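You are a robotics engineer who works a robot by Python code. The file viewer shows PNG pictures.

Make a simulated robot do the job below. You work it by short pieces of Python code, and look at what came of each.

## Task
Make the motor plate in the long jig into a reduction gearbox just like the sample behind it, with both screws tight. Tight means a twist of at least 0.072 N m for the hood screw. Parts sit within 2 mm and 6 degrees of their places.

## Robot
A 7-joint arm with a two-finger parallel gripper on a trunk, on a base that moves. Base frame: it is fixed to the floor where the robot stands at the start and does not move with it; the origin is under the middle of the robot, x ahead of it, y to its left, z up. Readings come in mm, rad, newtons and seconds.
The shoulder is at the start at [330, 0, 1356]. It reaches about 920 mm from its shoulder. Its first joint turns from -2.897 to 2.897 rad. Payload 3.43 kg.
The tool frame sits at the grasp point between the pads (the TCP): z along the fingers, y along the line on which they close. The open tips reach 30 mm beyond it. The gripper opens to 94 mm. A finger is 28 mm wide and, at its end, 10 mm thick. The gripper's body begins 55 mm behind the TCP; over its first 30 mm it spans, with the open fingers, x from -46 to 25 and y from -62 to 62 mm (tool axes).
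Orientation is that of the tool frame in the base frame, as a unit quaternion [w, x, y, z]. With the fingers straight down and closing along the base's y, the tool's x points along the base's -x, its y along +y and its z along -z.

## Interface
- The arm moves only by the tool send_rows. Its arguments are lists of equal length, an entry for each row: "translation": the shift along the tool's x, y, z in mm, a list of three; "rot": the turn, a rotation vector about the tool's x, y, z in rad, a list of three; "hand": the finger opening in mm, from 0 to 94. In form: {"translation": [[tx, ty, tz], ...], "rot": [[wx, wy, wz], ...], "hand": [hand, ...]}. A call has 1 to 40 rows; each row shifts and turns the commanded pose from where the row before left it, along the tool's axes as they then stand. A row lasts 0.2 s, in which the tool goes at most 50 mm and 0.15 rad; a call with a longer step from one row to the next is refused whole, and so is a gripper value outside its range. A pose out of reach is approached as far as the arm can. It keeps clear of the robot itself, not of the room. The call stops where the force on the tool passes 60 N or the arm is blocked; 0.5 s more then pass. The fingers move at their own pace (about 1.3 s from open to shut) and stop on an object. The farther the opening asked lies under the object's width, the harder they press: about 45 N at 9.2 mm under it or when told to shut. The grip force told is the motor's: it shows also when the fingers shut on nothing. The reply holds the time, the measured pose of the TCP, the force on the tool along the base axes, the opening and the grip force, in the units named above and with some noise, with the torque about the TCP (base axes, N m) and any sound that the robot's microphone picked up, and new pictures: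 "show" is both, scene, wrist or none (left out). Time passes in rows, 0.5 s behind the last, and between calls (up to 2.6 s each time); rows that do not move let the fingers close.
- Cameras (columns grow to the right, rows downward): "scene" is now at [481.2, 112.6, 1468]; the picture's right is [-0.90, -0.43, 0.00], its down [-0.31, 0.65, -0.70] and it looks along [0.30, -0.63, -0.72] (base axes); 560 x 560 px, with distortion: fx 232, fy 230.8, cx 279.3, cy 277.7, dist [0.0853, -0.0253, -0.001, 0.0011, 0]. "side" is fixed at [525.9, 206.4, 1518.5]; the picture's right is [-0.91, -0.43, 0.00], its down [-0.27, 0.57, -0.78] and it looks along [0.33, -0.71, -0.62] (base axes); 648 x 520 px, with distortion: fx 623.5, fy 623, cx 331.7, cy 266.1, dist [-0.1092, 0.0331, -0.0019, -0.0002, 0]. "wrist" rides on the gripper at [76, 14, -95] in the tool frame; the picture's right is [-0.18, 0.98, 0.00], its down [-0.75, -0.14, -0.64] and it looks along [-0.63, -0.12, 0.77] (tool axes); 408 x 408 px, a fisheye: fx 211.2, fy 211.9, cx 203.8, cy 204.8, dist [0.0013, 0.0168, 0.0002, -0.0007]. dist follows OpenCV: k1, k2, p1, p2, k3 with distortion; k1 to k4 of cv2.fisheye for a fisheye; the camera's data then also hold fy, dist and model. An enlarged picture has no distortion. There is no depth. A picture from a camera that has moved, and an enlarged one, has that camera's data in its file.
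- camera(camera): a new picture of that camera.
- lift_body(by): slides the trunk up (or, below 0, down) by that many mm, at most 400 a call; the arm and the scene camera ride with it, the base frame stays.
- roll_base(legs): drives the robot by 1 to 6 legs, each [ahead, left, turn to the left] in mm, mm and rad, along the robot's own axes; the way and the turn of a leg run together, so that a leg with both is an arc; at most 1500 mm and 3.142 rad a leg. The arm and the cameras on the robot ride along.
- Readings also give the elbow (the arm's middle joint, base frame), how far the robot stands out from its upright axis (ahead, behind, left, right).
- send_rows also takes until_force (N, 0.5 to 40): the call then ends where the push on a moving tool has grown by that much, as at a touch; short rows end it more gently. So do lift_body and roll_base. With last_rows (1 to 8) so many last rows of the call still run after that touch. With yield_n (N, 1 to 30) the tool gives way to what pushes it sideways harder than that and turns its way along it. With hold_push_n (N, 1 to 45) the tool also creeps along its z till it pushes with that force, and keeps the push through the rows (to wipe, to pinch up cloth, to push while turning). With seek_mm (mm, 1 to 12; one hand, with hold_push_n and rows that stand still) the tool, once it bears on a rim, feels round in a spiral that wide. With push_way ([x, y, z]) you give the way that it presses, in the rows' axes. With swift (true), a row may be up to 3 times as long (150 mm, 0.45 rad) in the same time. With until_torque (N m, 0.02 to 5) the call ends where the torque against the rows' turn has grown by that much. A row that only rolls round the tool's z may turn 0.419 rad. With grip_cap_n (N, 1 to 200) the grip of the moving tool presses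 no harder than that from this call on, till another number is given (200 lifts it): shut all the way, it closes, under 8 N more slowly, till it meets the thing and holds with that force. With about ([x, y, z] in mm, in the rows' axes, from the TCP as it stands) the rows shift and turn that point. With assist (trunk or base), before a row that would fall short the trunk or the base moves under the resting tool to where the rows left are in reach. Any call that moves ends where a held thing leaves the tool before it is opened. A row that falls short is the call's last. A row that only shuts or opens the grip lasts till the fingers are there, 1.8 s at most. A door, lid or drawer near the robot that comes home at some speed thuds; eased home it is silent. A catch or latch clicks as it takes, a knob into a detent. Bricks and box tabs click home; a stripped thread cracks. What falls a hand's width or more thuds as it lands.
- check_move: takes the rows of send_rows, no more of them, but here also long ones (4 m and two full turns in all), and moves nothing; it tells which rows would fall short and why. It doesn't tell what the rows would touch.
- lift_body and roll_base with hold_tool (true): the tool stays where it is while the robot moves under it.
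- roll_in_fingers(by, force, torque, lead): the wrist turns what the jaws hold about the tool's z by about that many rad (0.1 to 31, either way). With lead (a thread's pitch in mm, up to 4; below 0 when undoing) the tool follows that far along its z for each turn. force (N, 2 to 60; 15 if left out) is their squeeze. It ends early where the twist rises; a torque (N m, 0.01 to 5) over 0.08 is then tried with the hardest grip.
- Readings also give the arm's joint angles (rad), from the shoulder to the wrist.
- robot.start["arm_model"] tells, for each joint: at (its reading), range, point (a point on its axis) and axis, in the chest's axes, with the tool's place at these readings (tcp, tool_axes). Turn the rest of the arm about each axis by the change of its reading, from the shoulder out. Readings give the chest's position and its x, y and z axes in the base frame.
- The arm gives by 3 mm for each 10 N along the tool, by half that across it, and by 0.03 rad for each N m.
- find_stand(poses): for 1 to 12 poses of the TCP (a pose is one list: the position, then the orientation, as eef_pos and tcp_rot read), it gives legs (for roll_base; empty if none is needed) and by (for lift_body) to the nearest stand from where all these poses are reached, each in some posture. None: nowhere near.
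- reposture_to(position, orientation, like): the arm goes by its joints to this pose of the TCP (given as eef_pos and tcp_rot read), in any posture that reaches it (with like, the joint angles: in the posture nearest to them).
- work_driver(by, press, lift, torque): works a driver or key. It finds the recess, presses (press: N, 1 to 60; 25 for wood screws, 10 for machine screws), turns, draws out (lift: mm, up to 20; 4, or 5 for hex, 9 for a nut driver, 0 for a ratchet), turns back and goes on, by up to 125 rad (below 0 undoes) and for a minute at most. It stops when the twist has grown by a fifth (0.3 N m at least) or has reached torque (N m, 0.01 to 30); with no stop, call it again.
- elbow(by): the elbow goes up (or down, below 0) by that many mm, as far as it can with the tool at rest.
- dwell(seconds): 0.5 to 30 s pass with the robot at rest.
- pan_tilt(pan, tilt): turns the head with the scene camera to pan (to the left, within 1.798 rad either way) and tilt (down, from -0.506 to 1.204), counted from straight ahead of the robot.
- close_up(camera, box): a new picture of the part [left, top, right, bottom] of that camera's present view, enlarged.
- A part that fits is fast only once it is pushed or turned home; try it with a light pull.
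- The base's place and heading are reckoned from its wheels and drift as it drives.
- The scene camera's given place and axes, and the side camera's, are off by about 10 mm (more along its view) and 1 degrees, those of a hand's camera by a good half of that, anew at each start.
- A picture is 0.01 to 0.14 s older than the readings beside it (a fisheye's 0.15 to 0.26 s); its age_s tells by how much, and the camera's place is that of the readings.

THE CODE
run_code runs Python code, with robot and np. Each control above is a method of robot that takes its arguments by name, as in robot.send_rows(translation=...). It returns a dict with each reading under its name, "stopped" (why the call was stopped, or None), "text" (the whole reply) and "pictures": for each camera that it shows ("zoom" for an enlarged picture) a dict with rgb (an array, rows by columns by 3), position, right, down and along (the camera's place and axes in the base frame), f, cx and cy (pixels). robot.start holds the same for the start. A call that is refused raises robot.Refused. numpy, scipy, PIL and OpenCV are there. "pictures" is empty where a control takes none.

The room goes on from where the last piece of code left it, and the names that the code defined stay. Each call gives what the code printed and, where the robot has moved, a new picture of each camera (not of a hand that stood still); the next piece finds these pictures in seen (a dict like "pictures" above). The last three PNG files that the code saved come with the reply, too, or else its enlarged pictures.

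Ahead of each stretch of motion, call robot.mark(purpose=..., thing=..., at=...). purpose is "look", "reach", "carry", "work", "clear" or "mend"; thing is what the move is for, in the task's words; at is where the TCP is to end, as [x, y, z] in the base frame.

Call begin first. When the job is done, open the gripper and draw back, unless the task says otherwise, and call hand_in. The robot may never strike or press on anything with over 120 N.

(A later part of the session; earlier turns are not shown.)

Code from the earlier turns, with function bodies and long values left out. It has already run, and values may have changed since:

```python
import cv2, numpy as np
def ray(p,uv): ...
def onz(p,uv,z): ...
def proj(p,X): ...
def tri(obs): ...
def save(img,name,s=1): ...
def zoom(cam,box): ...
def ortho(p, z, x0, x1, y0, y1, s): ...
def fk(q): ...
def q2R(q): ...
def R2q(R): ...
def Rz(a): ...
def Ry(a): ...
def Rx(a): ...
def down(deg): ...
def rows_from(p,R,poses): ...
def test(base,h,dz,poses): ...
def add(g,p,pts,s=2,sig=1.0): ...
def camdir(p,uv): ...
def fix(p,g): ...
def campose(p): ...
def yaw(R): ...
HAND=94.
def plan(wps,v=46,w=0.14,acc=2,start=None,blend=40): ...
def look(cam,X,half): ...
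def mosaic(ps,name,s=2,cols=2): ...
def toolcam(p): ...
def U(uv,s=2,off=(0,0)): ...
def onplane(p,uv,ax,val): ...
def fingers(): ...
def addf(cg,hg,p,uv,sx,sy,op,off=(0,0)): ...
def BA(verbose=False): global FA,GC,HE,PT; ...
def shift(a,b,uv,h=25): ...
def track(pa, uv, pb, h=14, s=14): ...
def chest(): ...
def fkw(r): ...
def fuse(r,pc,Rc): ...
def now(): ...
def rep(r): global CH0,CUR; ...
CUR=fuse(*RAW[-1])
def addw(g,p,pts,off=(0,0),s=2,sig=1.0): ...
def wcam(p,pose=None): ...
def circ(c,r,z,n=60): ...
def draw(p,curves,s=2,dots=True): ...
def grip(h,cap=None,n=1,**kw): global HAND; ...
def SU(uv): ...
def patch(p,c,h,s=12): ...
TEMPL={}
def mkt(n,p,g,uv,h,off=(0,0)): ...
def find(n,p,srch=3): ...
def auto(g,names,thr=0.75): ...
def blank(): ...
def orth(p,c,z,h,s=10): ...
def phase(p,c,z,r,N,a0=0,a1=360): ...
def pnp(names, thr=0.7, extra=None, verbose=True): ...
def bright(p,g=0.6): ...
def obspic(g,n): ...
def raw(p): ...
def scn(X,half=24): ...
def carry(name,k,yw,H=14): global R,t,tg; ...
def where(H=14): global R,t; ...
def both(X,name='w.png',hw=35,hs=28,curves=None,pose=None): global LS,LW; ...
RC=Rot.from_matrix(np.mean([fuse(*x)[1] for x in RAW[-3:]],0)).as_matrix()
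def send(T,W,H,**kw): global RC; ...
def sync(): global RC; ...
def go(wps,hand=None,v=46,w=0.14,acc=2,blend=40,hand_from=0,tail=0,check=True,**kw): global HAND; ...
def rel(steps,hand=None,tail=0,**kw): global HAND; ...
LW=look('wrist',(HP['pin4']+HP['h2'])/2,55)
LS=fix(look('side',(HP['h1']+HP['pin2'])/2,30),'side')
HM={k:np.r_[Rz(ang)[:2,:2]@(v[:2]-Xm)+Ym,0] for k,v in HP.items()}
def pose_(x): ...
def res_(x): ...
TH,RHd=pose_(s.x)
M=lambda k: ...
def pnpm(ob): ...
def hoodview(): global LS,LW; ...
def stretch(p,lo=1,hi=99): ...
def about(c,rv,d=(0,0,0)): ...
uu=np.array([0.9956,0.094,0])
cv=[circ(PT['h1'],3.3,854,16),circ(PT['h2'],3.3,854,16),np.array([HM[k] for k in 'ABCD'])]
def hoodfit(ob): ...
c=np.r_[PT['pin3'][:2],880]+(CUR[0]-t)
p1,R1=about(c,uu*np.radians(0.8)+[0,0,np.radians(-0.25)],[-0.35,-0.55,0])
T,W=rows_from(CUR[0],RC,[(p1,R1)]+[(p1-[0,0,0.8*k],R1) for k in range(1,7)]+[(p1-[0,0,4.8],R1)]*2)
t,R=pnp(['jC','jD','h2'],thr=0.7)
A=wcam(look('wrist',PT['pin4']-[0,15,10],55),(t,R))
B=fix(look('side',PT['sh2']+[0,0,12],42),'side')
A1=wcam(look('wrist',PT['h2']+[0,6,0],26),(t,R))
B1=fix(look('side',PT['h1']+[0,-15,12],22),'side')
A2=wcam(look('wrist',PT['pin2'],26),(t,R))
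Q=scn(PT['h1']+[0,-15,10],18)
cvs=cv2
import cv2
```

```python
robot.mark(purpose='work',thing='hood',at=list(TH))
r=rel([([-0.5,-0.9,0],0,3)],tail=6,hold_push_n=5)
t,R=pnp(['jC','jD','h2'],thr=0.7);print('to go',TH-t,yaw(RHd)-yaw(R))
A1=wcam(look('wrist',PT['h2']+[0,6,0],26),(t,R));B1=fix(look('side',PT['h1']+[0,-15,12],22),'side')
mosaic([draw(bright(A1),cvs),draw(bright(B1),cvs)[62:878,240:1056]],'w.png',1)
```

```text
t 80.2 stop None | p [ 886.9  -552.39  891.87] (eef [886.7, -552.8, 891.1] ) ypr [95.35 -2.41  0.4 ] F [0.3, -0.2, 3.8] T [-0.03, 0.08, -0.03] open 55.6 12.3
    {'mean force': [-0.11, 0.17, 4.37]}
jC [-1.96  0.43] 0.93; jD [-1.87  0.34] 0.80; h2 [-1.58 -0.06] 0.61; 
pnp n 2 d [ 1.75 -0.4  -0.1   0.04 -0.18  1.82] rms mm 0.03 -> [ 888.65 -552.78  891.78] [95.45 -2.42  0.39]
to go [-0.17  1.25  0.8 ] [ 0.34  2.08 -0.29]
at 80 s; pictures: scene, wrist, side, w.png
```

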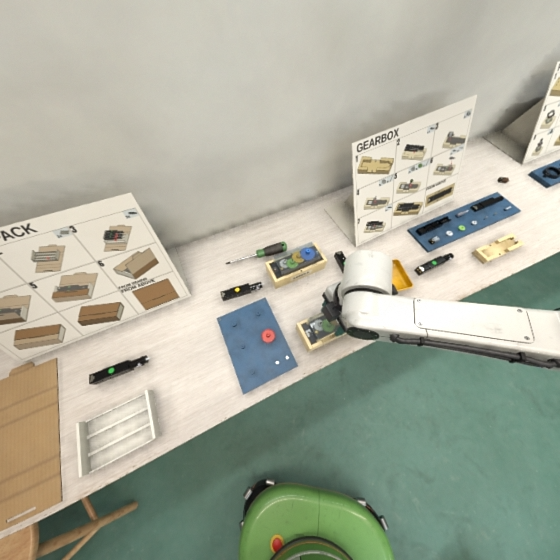

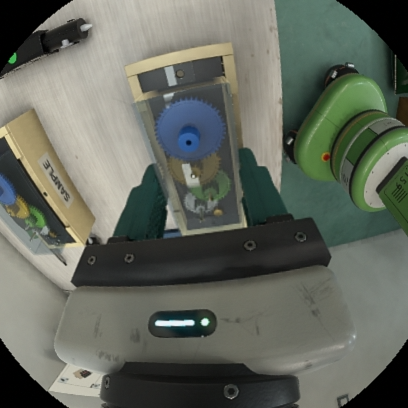

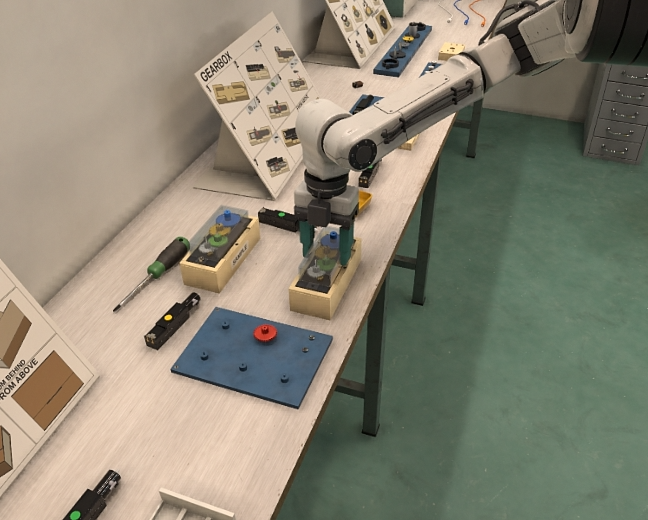

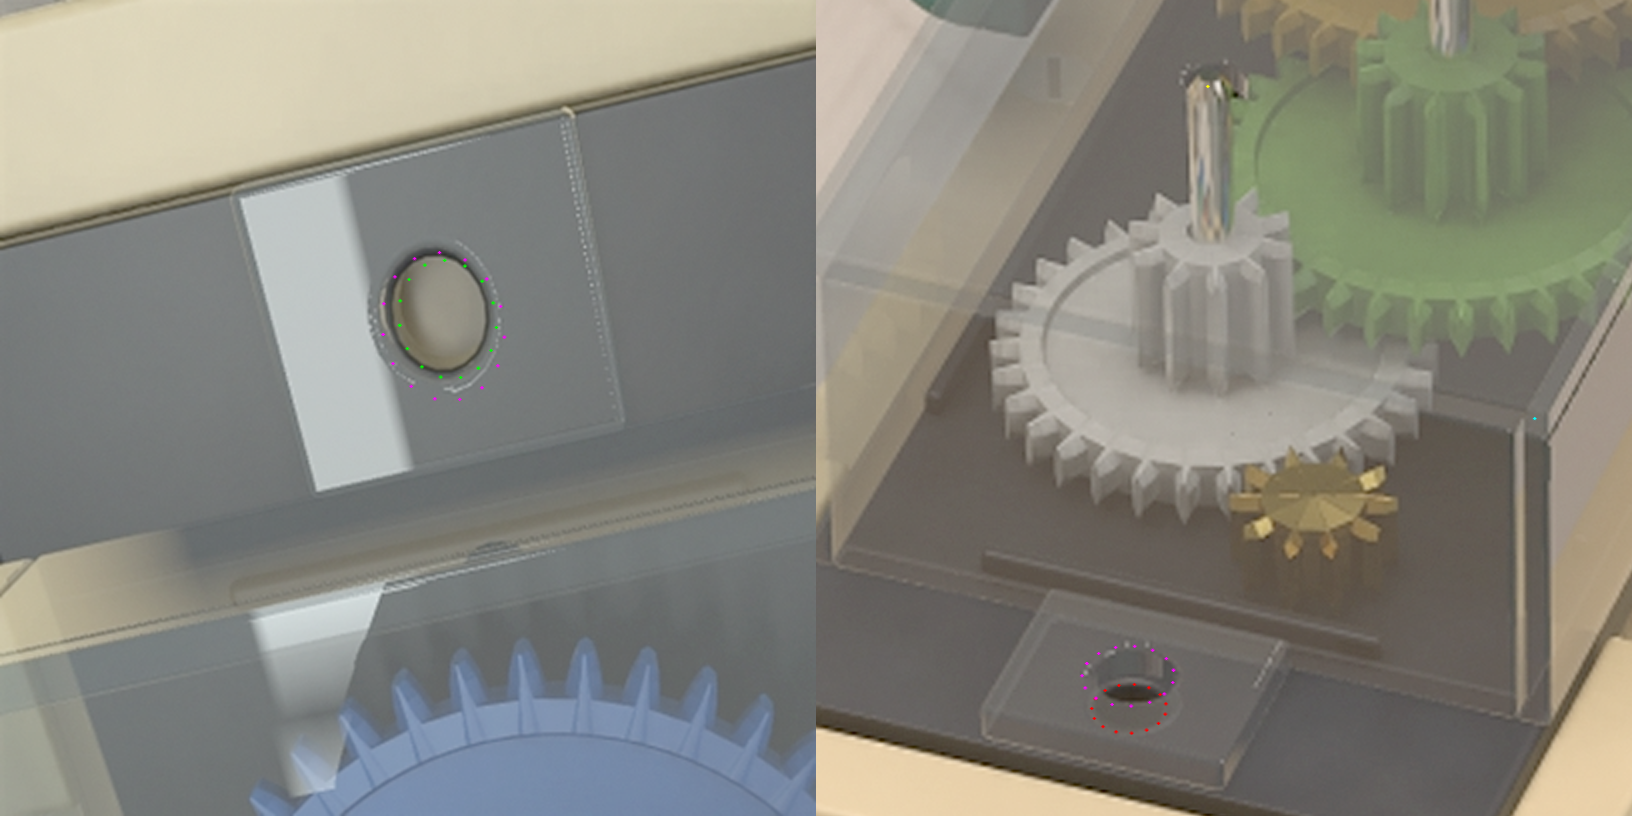

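```python
for n in ('scr1','scr2'): print(n,PT[n])
print(PT['mB'],PT['mA'])
robot.mark(purpose='clear',thing='hood',at=list(CUR[0]+[0,0,45]))
r=grip(68)
Rg=down(95.4);pg=np.r_[PT['scr2'][:2],838]+Rg@[9,0,0]
robot.mark(purpose='reach',thing='first hood screw',at=list(pg))
p=CUR[0]
r=go([(p+[0,0,26],None),(p+[0,0,48],Rg),(pg+[0,0,95],Rg),(pg+[0,0,12],Rg)],hand=20,hand_from=5,blend=22,tail=2)
t,R=pnp(['red','mA','mB','ms2','js2'],thr=0.7)
c=PT['scr2']
both(c,hw=30,hs=22,curves=[circ(c,4.7,807.5,24),circ(c,3.8,811.6,24)],pose=(t,R))
```

```text
scr1 [ 847.97 -386.13  811.74]
scr2 [ 850.48 -413.95  811.82]
[ 822.   -433.5   807.48] [ 808.  -284.5  807.5]
t 81.5 stop None | p [ 886.91 -552.57  891.61] (eef [886.8, -553.0, 890.7] ) ypr [95.47 -2.36  0.38] F [0.8, -0.1, 0.4] T [-0.04, 0.02, 0.0] open 67.7 0.1
    {'mean force': [0.06, -0.19, 0.68]}
t 84.3 stop None | p [ 851.19 -421.47  848.8 ] (eef [851.5, -421.7, 848.7] ) ypr [95.45  0.07 -0.03] F [-0.6, -0.3, 0.0] T [0.02, 0.01, 0.03] open 43.8 0.1
    {'mean force': [0.09, -0.01, -0.23]}
red [-0.87  0.71] 0.94; mA [-1.5  -1.25] 0.36; mB [2.01 3.89] 0.22; ms2 [-0.89  0.83] 0.97; 
pnp n 2 d [ 0.8  -0.62  0.02 -0.04 -0.16 -1.39] rms mm 0.01 -> [ 851.99 -422.1   848.82] [95.37  0.07 -0.04]
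at 85 s; pictures: scene, wrist, side, w.png
```

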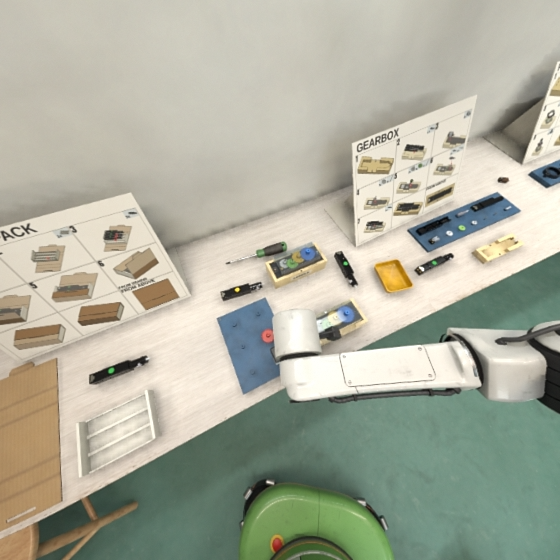

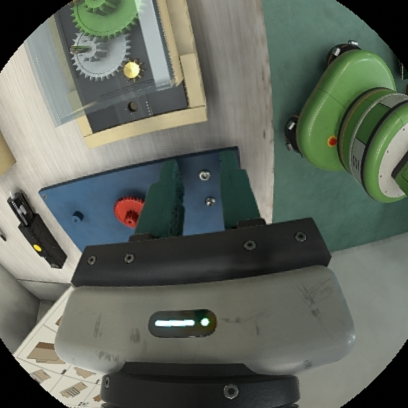

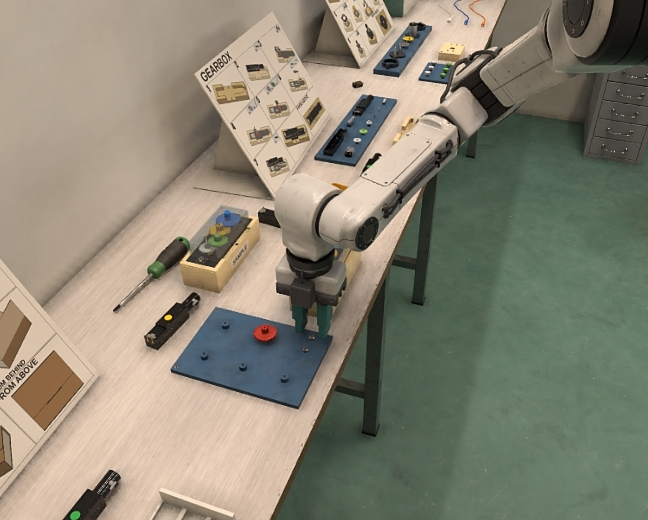

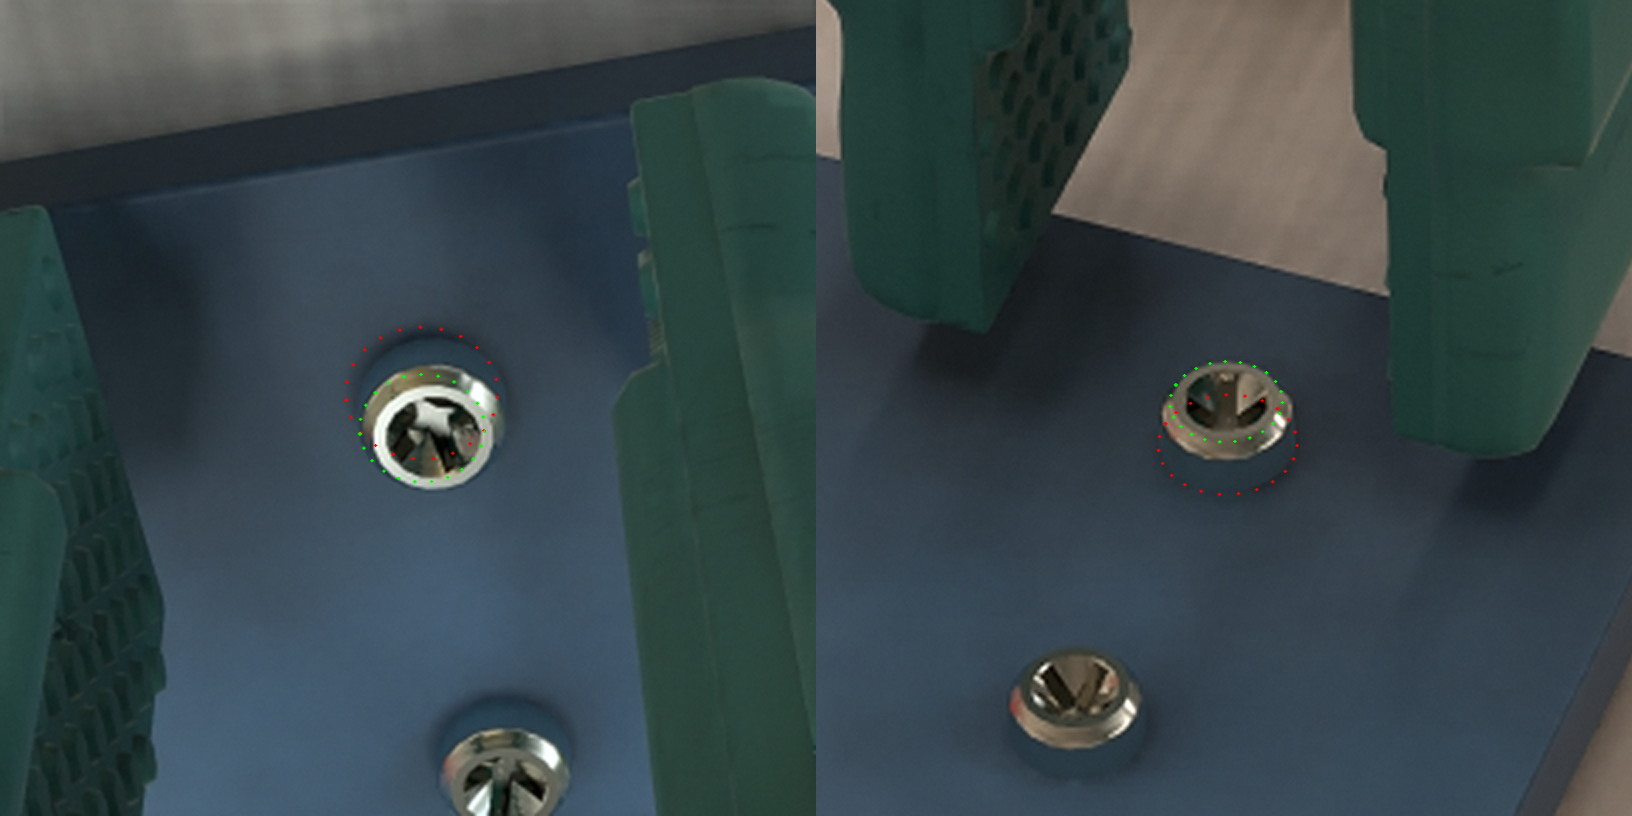

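```python
X=onz(wcam(LW),U((433,437)),811.6);print(X,CUR[1].T@(X-CUR[0]))
e=np.r_[X[:2],0]+Rg@[9,0,0]-CUR[0];print(e)
r=rel([([e[0],e[1],-8],0,2),([0,0,-5],0,6)],until_force=2.5,tail=2)
both(c,hw=30,hs=22,curves=[circ(c,4.5,807.5,24),circ(c,3.7,811.6,24)])
```

```text
[ 849.04 -412.68  811.6 ] [-9.    1.32 37.19]
[  -1.3    -0.16 -848.8 ]
t 87.2 stop stopped in row 7: the force on the tool changed by as much as was asked; the commanded pose now lies on the row's line, as far along as the tool got | p [ 849.09 -422.25  838.31] (eef [849.3, -422.6, 838.2] ) ypr [95.56  0.14  0.04] F [-1.0, 0.8, 0.5] T [-0.01, 0.01, 0.01] open 19.8 0.2
    {'stopped in row 7': "the force on the tool changed by as much as was asked; the commanded pose now lies on the row's line, as far along as the tool got"}
at 87 s; pictures: scene, wrist, side, w.png
```

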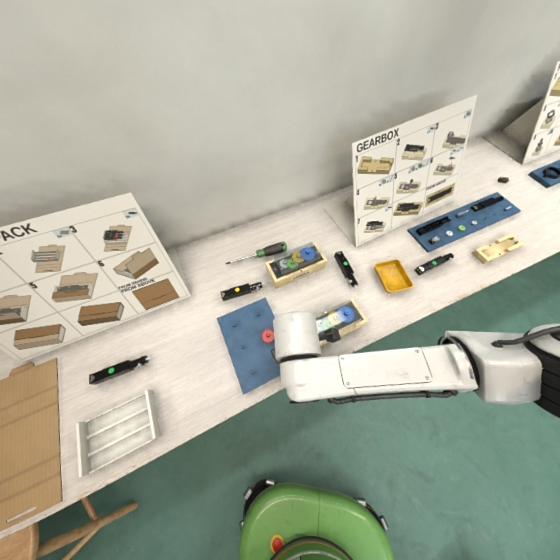

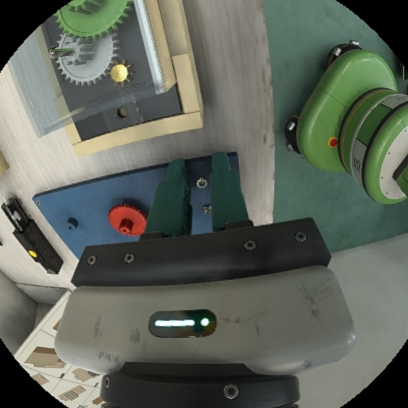

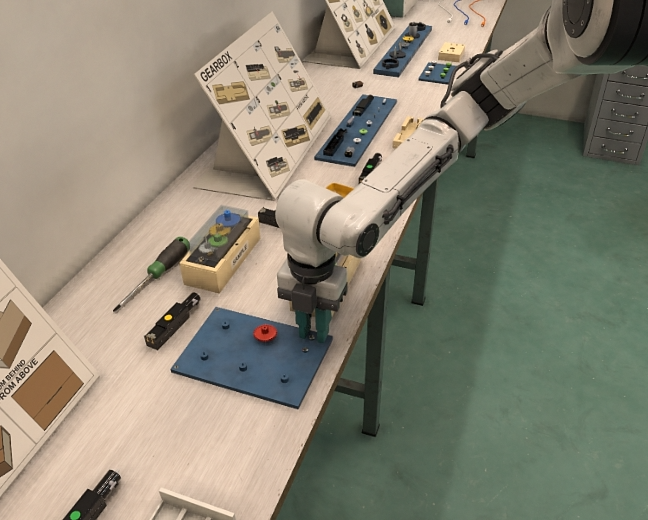

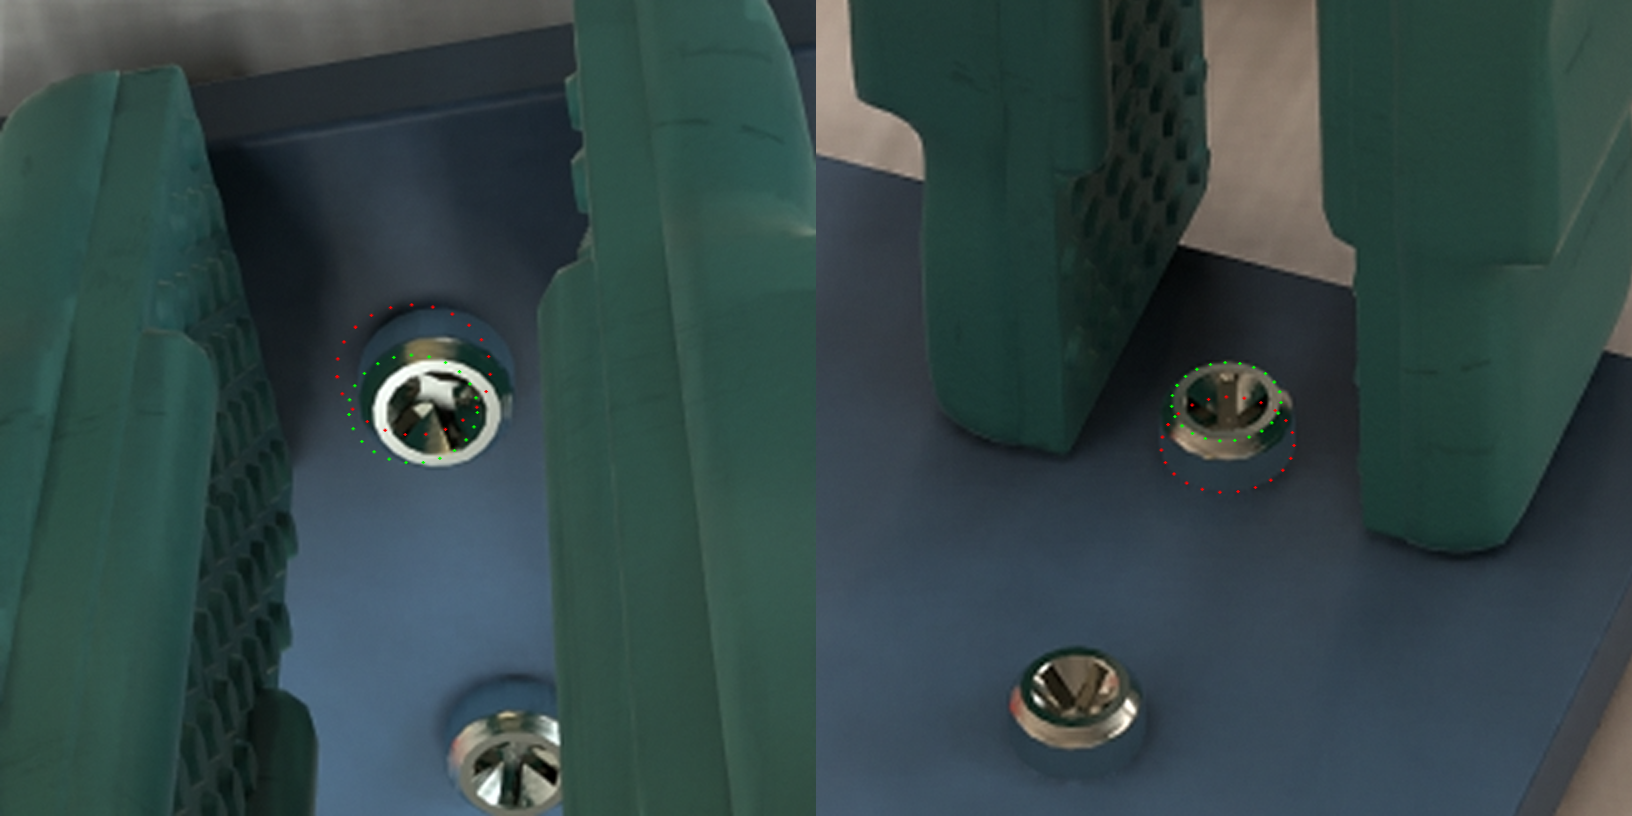

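```python
X=onz(wcam(LW),U((437,413)),811.6);print(X,CUR[1].T@(X-CUR[0]))
r=grip(0,cap=15)
robot.mark(purpose='carry',thing='first hood screw',at=list(PT['h2']+Rg@[9,0,0]+[0,0,38]))
r=rel([([0,0,4],0,2),([0,0,12],0,2)],tail=1)
both(CUR[0]+CUR[1]@[-9,0,30],hw=30,hs=22)
```

```text
[ 849.12 -413.57  811.6 ] [-8.7  -0.89 26.69]
t 88.5 stop None | p [ 849.85 -422.86  838.3 ] (eef [849.7, -422.7, 838.3] ) ypr [95.45  0.06  0.04] F [-0.3, -0.5, 1.4] T [0.01, 0.02, 0.04] open 8.0 12.7
    {'mean force': [-0.35, 0.02, 1.05]}
t 89.6 stop None | p [ 849.93 -423.67  854.23] (eef [850.6, -423.8, 854.2] ) ypr [95.53  0.1   0.01] F [-0.5, 0.0, 0.4] T [0.01, 0.0, 0.01] open 8.0 12.8
at 90 s; pictures: scene, wrist, side, w.png
```

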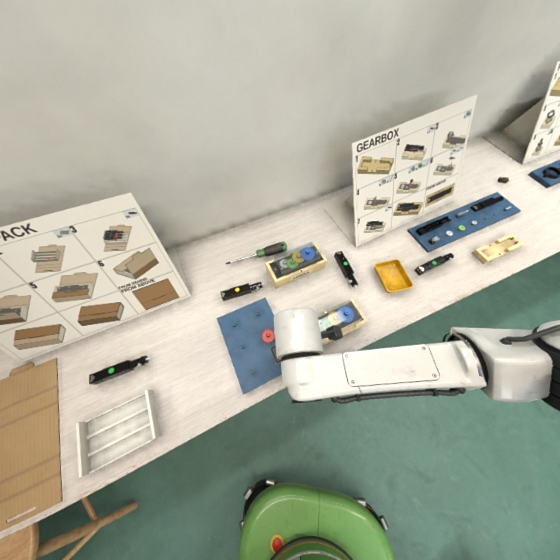

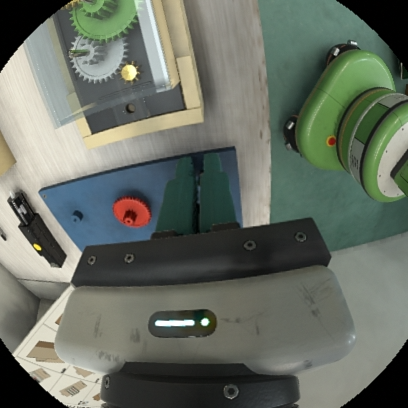

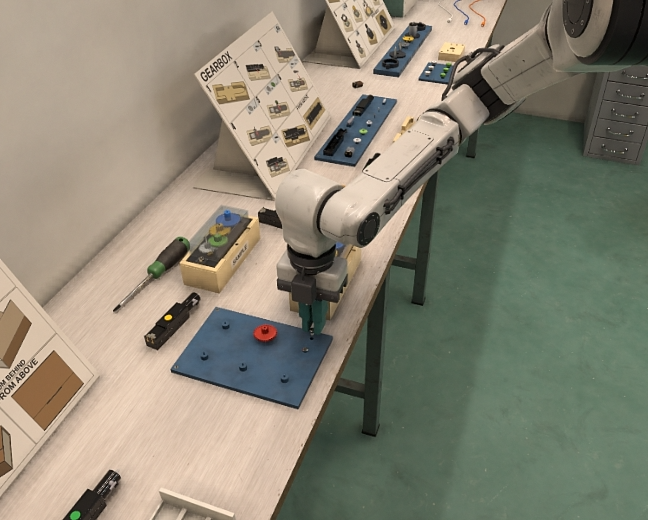

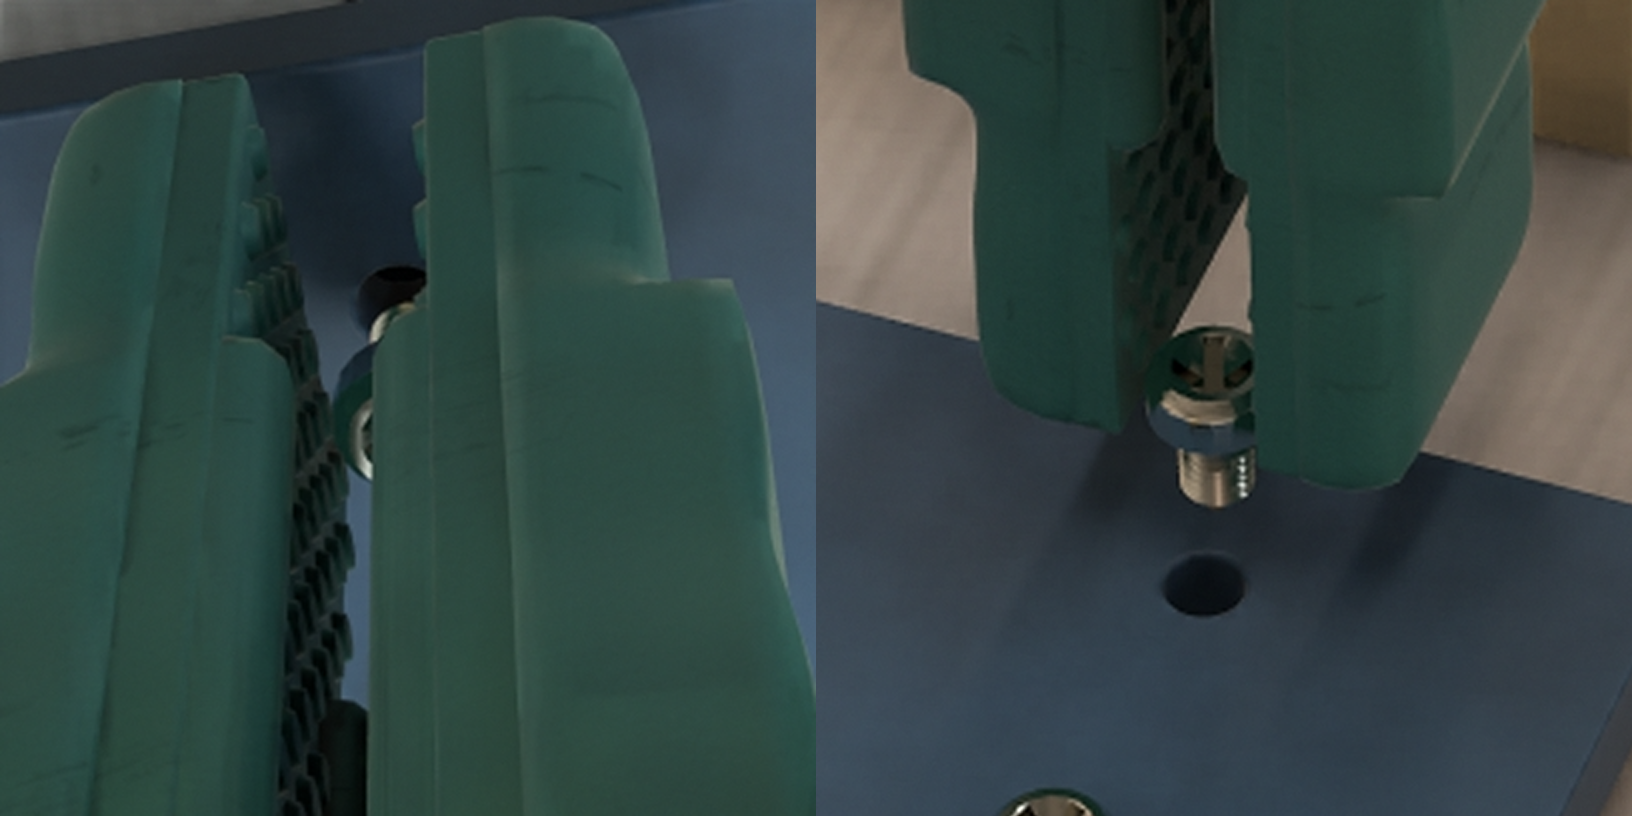

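```python
H2=(onz(A1,U((436,317)),854)+onz(A1,U((439,311)),851))/2;print(onz(A1,U((436,317)),854),onz(A1,U((439,311)),851))
ST=np.array([-9.2,0,26.6])
def scurves(t,R,L=7.5):
    c=t+R@ST;return [circ(c,3.7,c[2],24),circ(c,4.5,c[2]-4.1,24),circ(c,2.5,c[2]-4.1-L,16)]
o1=draw(LW,scurves(*CUR))[200:608,200:608];o2=draw(LS,scurves(*CUR))[330:738,440:848]
p=CUR[0];pg=np.r_[H2[:2],897]-Rg@[ST[0],0,0]
r=go([(np.r_[p[:2],945],Rg),(pg+[0,-3,48],Rg),(pg+[0,-1,25],Rg)],blend=30,acc=3,tail=2)
t,R=pnp(['jC','jD','js2'],thr=0.7);print('screw',t+R@(ST+[0,0,11.6]),H2)
LW=wcam(look('wrist',H2+[0,0,15],60),(t,R));cs=scurves(t,R)+[circ(H2,3.2,854,20),np.array([PT['jC'],PT['jD'],HM['A'],HM['D']])]
mosaic([draw(LW,cs),np.vstack([o1,o2])],'w.png',1)
```

```text
[ 895.38 -623.1   854.  ] [ 895.47 -623.04  851.  ]
t 92.3 stop None | p [ 895.46 -632.73  922.07] (eef [895.5, -633.2, 922.6] ) ypr [95.52  0.01  0.01] F [0.6, -0.5, 0.7] T [0.0, 0.03, -0.02] open 8.0 12.6
    {'mean force': [0.08, 0.32, 0.14]}
jC [-1.33 -0.  ] 0.80; jD [-1.39 -0.3 ] 0.87; js2 [3.9  3.54] 0.56; 
pnp n 2 d [ 1.3   0.09  0.14  0.02 -0.36  3.16] rms mm 0.03 -> [ 896.76 -632.64  922.22] [95.7   0.01 -0.01]
screw [ 895.85 -623.49  884.01] [ 895.42 -623.07  852.5 ]
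at 92 s; pictures: scene, wrist, side, w.png
```

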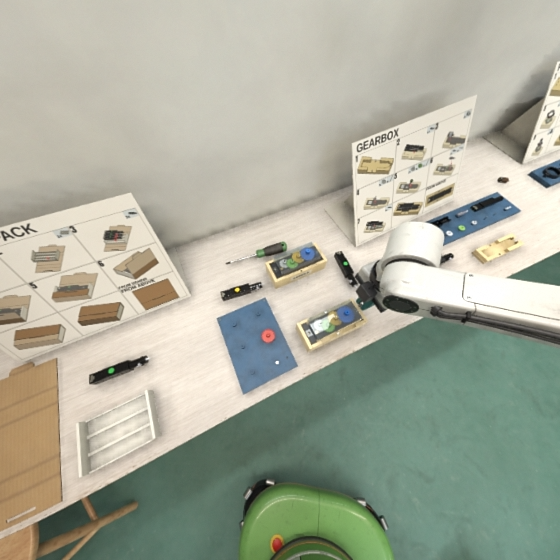

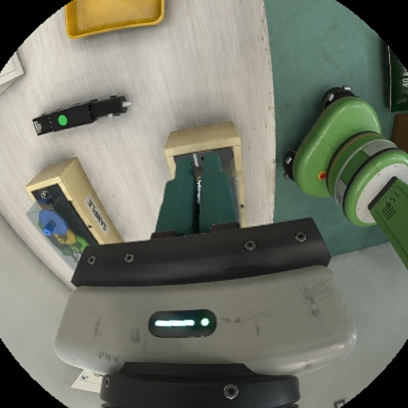

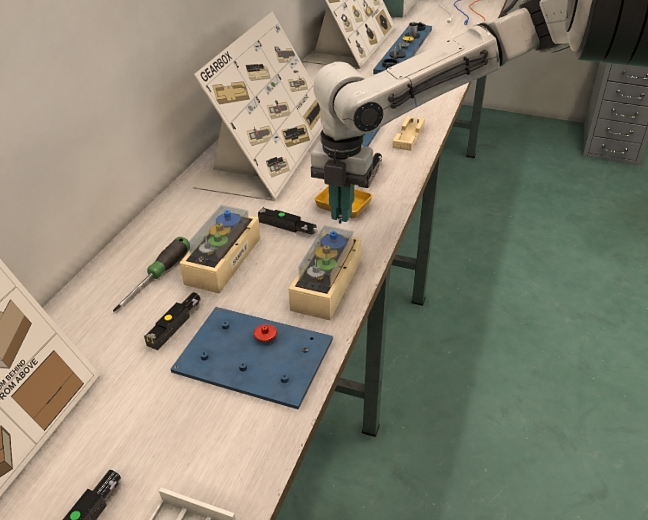

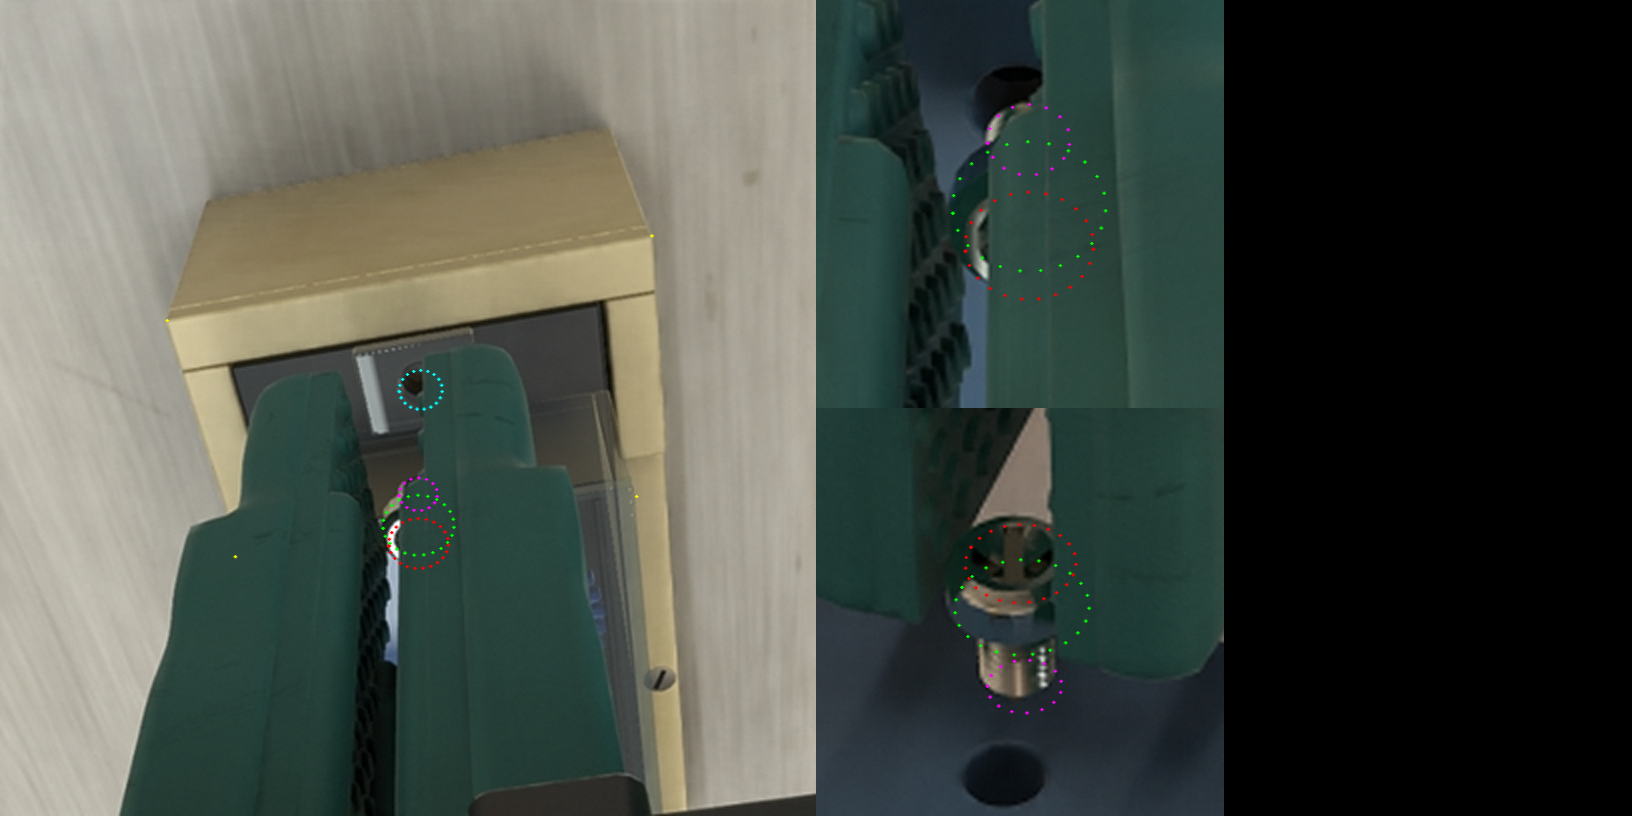

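```python
for n,uv,h in [('jD',(167,321),5),('jC',(652,236),5)]: TEMPL[n]=(patch(LW,PT[n],h),h)
A=wcam(look('wrist',H2,24),(t,R))
r=rel([([-0.2,0,-24],0,5),([0,0,-3],0,2)],until_force=3,tail=2)
t,R=pnp(['jC','jD'],thr=0.7);print('screw',t+R@(ST+[0,0,11.6]),H2)
cs=scurves(t,R)+[circ(H2,3.2,854,20)]
Q=scn(H2+[0,0,8],14);B=fix(look('side',H2+[0,0,8],16),'side')
mosaic([draw(bright(A),[circ(H2,3.2,854,20),circ(H2,2.6,851,20)])[136:680,136:680],draw(Q,cs)[288:832,288:832],draw(B,cs)[248:792,376:920]],'w.png',1,3)
```

```text
t 94.3 stop None | p [ 894.83 -633.56  895.36] (eef [896.1, -633.4, 895.4] ) ypr [95.5   0.06  0.08] F [-0.3, 0.0, -0.3] T [0.0, 0.02, 0.0] open 8.0 12.4
    {'mean force': [-0.67, -0.16, -0.24]}
jC [-2.44  0.08] 0.84; jD [-2.14 -0.17] 0.55; 
pnp n 1 d [ 2.37 -0.01 -0.11  0.01 -0.28  0.49] rms mm 0.03 -> [ 897.2  -633.56  895.25] [95.52  0.06  0.07]
screw [ 896.28 -624.45  857.04] [ 895.42 -623.07  852.5 ]
at 94 s; pictures: scene, wrist, side, w.png
```

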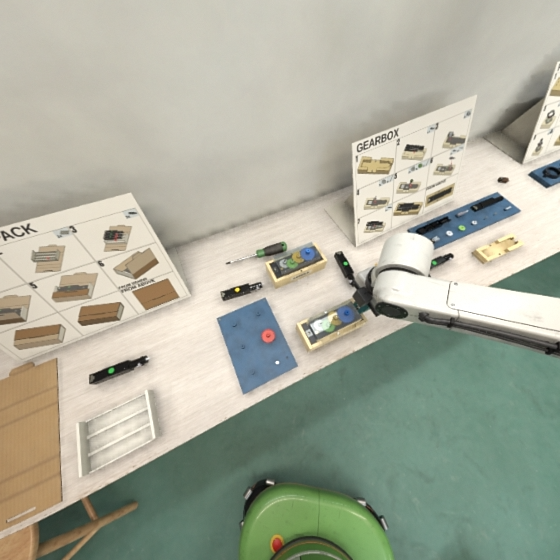

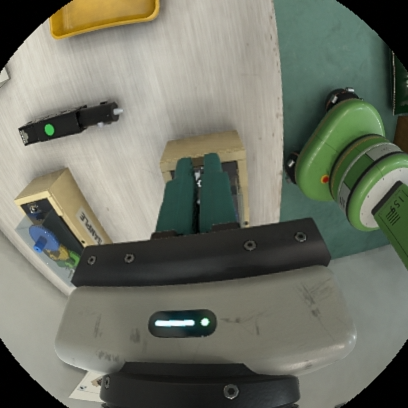

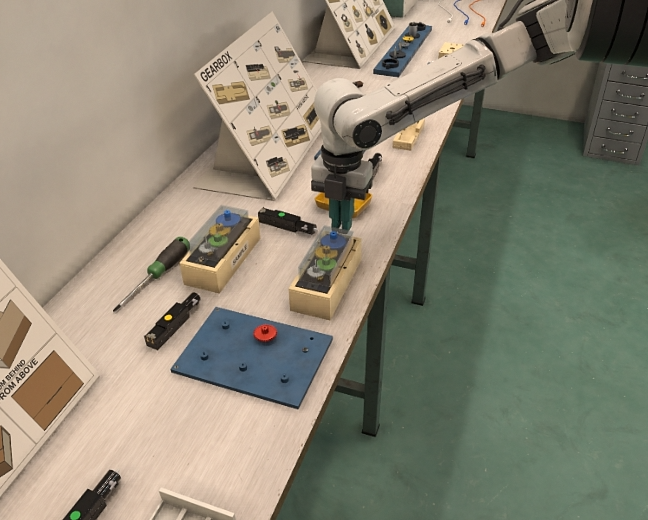

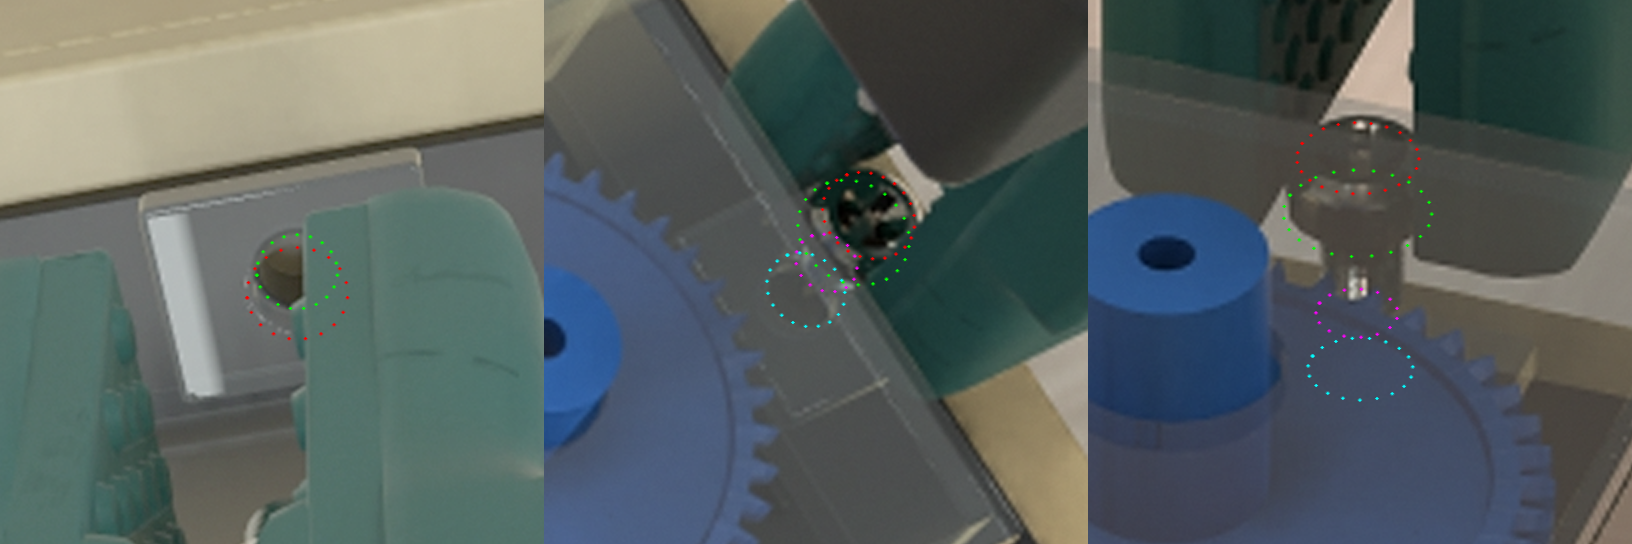

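```python
H2=np.array([895.4,-623.35,854])
Q0,B0=Q,B;S0=np.array([896.05,-624.65,868.8])
def scrtrack():
    global Q,B
    Q=scn(SC,14);B=fix(look('side',SC,16),'side')
    a,sa=track(Q0,proj(Q0,S0),Q,h=30,s=40);b,sb=track(B0,proj(B0,S0),B,h=36,s=70)
    X,e=tri([(Q,a),(B,b)]);print('screw head',X,'miss %.2f'%e[0],sa,sb);return X
def sc2(c,L=7): return [circ(c,3.7,c[2],24),circ(c,4.5,c[2]-4.1,24),circ(c,2.5,c[2]-4.1-L,16)]
SC=np.array([895.42,-623.07,860.5])
r=rel([([-0.45,0.95,-1.2],0,2)],until_force=3,tail=2)
t,R=pnp(['jC','jD'],thr=0.7);print('screw',t+R@ST,H2)
X=scrtrack();cs=sc2(t+R@ST)+[circ(H2,3.2,854,20)]
mosaic([draw(Q,cs)[288:832,288:832],draw(B,cs)[248:792,376:920]],'w.png',1,3)
```

```text
t 95.3 stop None | p [ 894.76 -632.28  893.14] (eef [894.4, -632.2, 892.8] ) ypr [95.47  0.05  0.04] F [-1.0, 0.9, 0.1] T [0.01, -0.01, -0.03] open 8.0 11.5
    {'mean force': [-0.17, -0.19, -0.08]}
jC [-2.27  0.14] 0.79; jD [-1.97 -0.09] 0.51; 
pnp n 1 d [ 2.2  -0.06 -0.11  0.   -0.25  0.58] rms mm 0.03 -> [ 896.96 -632.34  893.04] [95.5   0.05  0.03]
screw [ 896.07 -623.21  866.43] [ 895.4  -623.35  854.  ]
screw head [ 895.87 -623.42  866.38] miss 0.01 0.74145806 0.95046276
at 95 s; pictures: scene, wrist, side, w.png
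```

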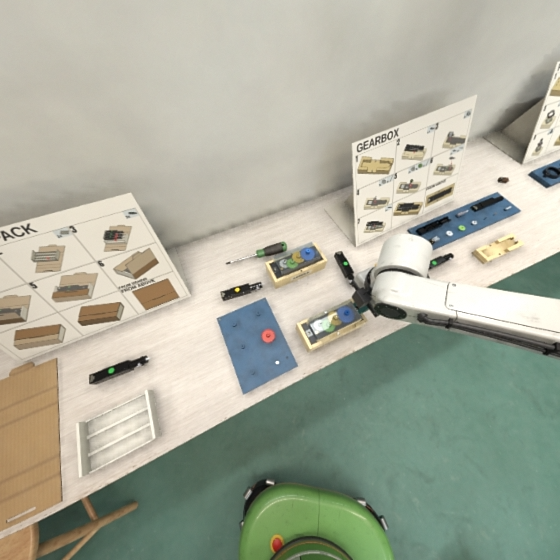

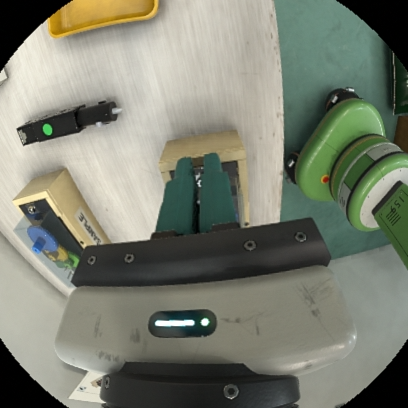

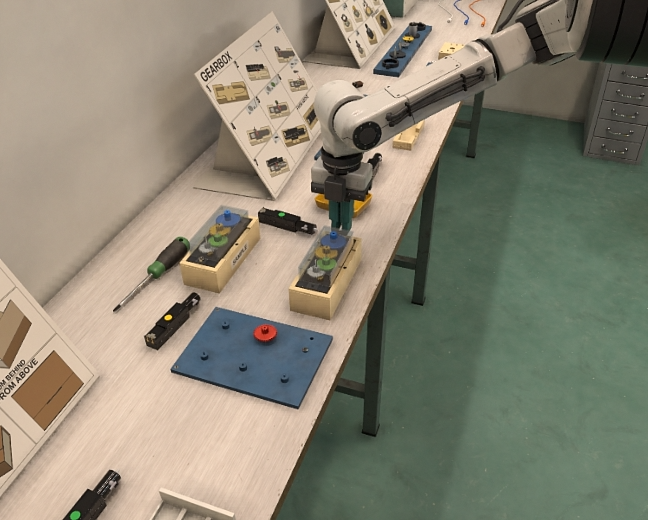

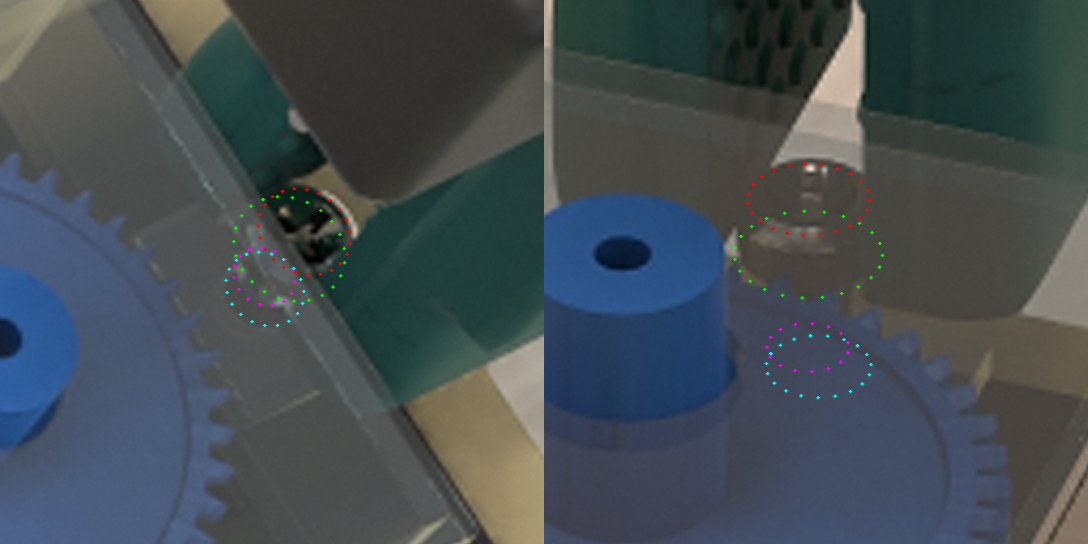

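```python
r=rel([([-0.4,0,-0.4],0,1),([0,0,-7],0,10)],until_force=2.5,tail=2)
t,R=pnp(['jC','jD'],thr=0.7);print('screw',t+R@ST,H2)
X=scrtrack();cs=sc2(t+R@ST)+[circ(H2,3.2,854,20)]
A=wcam(look('wrist',H2,24),(t,R))
mosaic([draw(bright(A),cs)[136:680,136:680],draw(Q,cs)[288:832,288:832],draw(B,cs)[248:792,376:920]],'w.png',1,3)
```

```text
t 98.0 stop stopped in row 11: the force on the tool changed by as much as was asked; the commanded pose now lies on the row's line, as far along as the tool got | p [ 894.49 -631.6   887.21] (eef [895.3, -632.7, 887.6] ) ypr [95.54  0.04  0.05] F [-0.2, 1.2, -0.3] T [-0.01, 0.01, -0.02] open 8.0 12.6
    {'stopped in row 11': "the force on the tool changed by as much as was asked; the commanded pose now lies on the row's line, as far along as the tool got"}
jC [-1.98  0.03] 0.70; jD [-1.91 -0.18] 0.39; 
pnp n 1 d [ 1.92  0.03 -0.09  0.01 -0.19  0.46] rms mm 0.03 -> [ 896.41 -631.57  887.12] [95.56  0.04  0.04]
screw [ 895.5  -622.43  860.51] [ 895.4  -623.35  854.  ]
screw head [ 900.18 -637.92  849.27] miss 1.76 0.425419 0.91348565
at 98 s; pictures: scene, wrist, side, w.png
```

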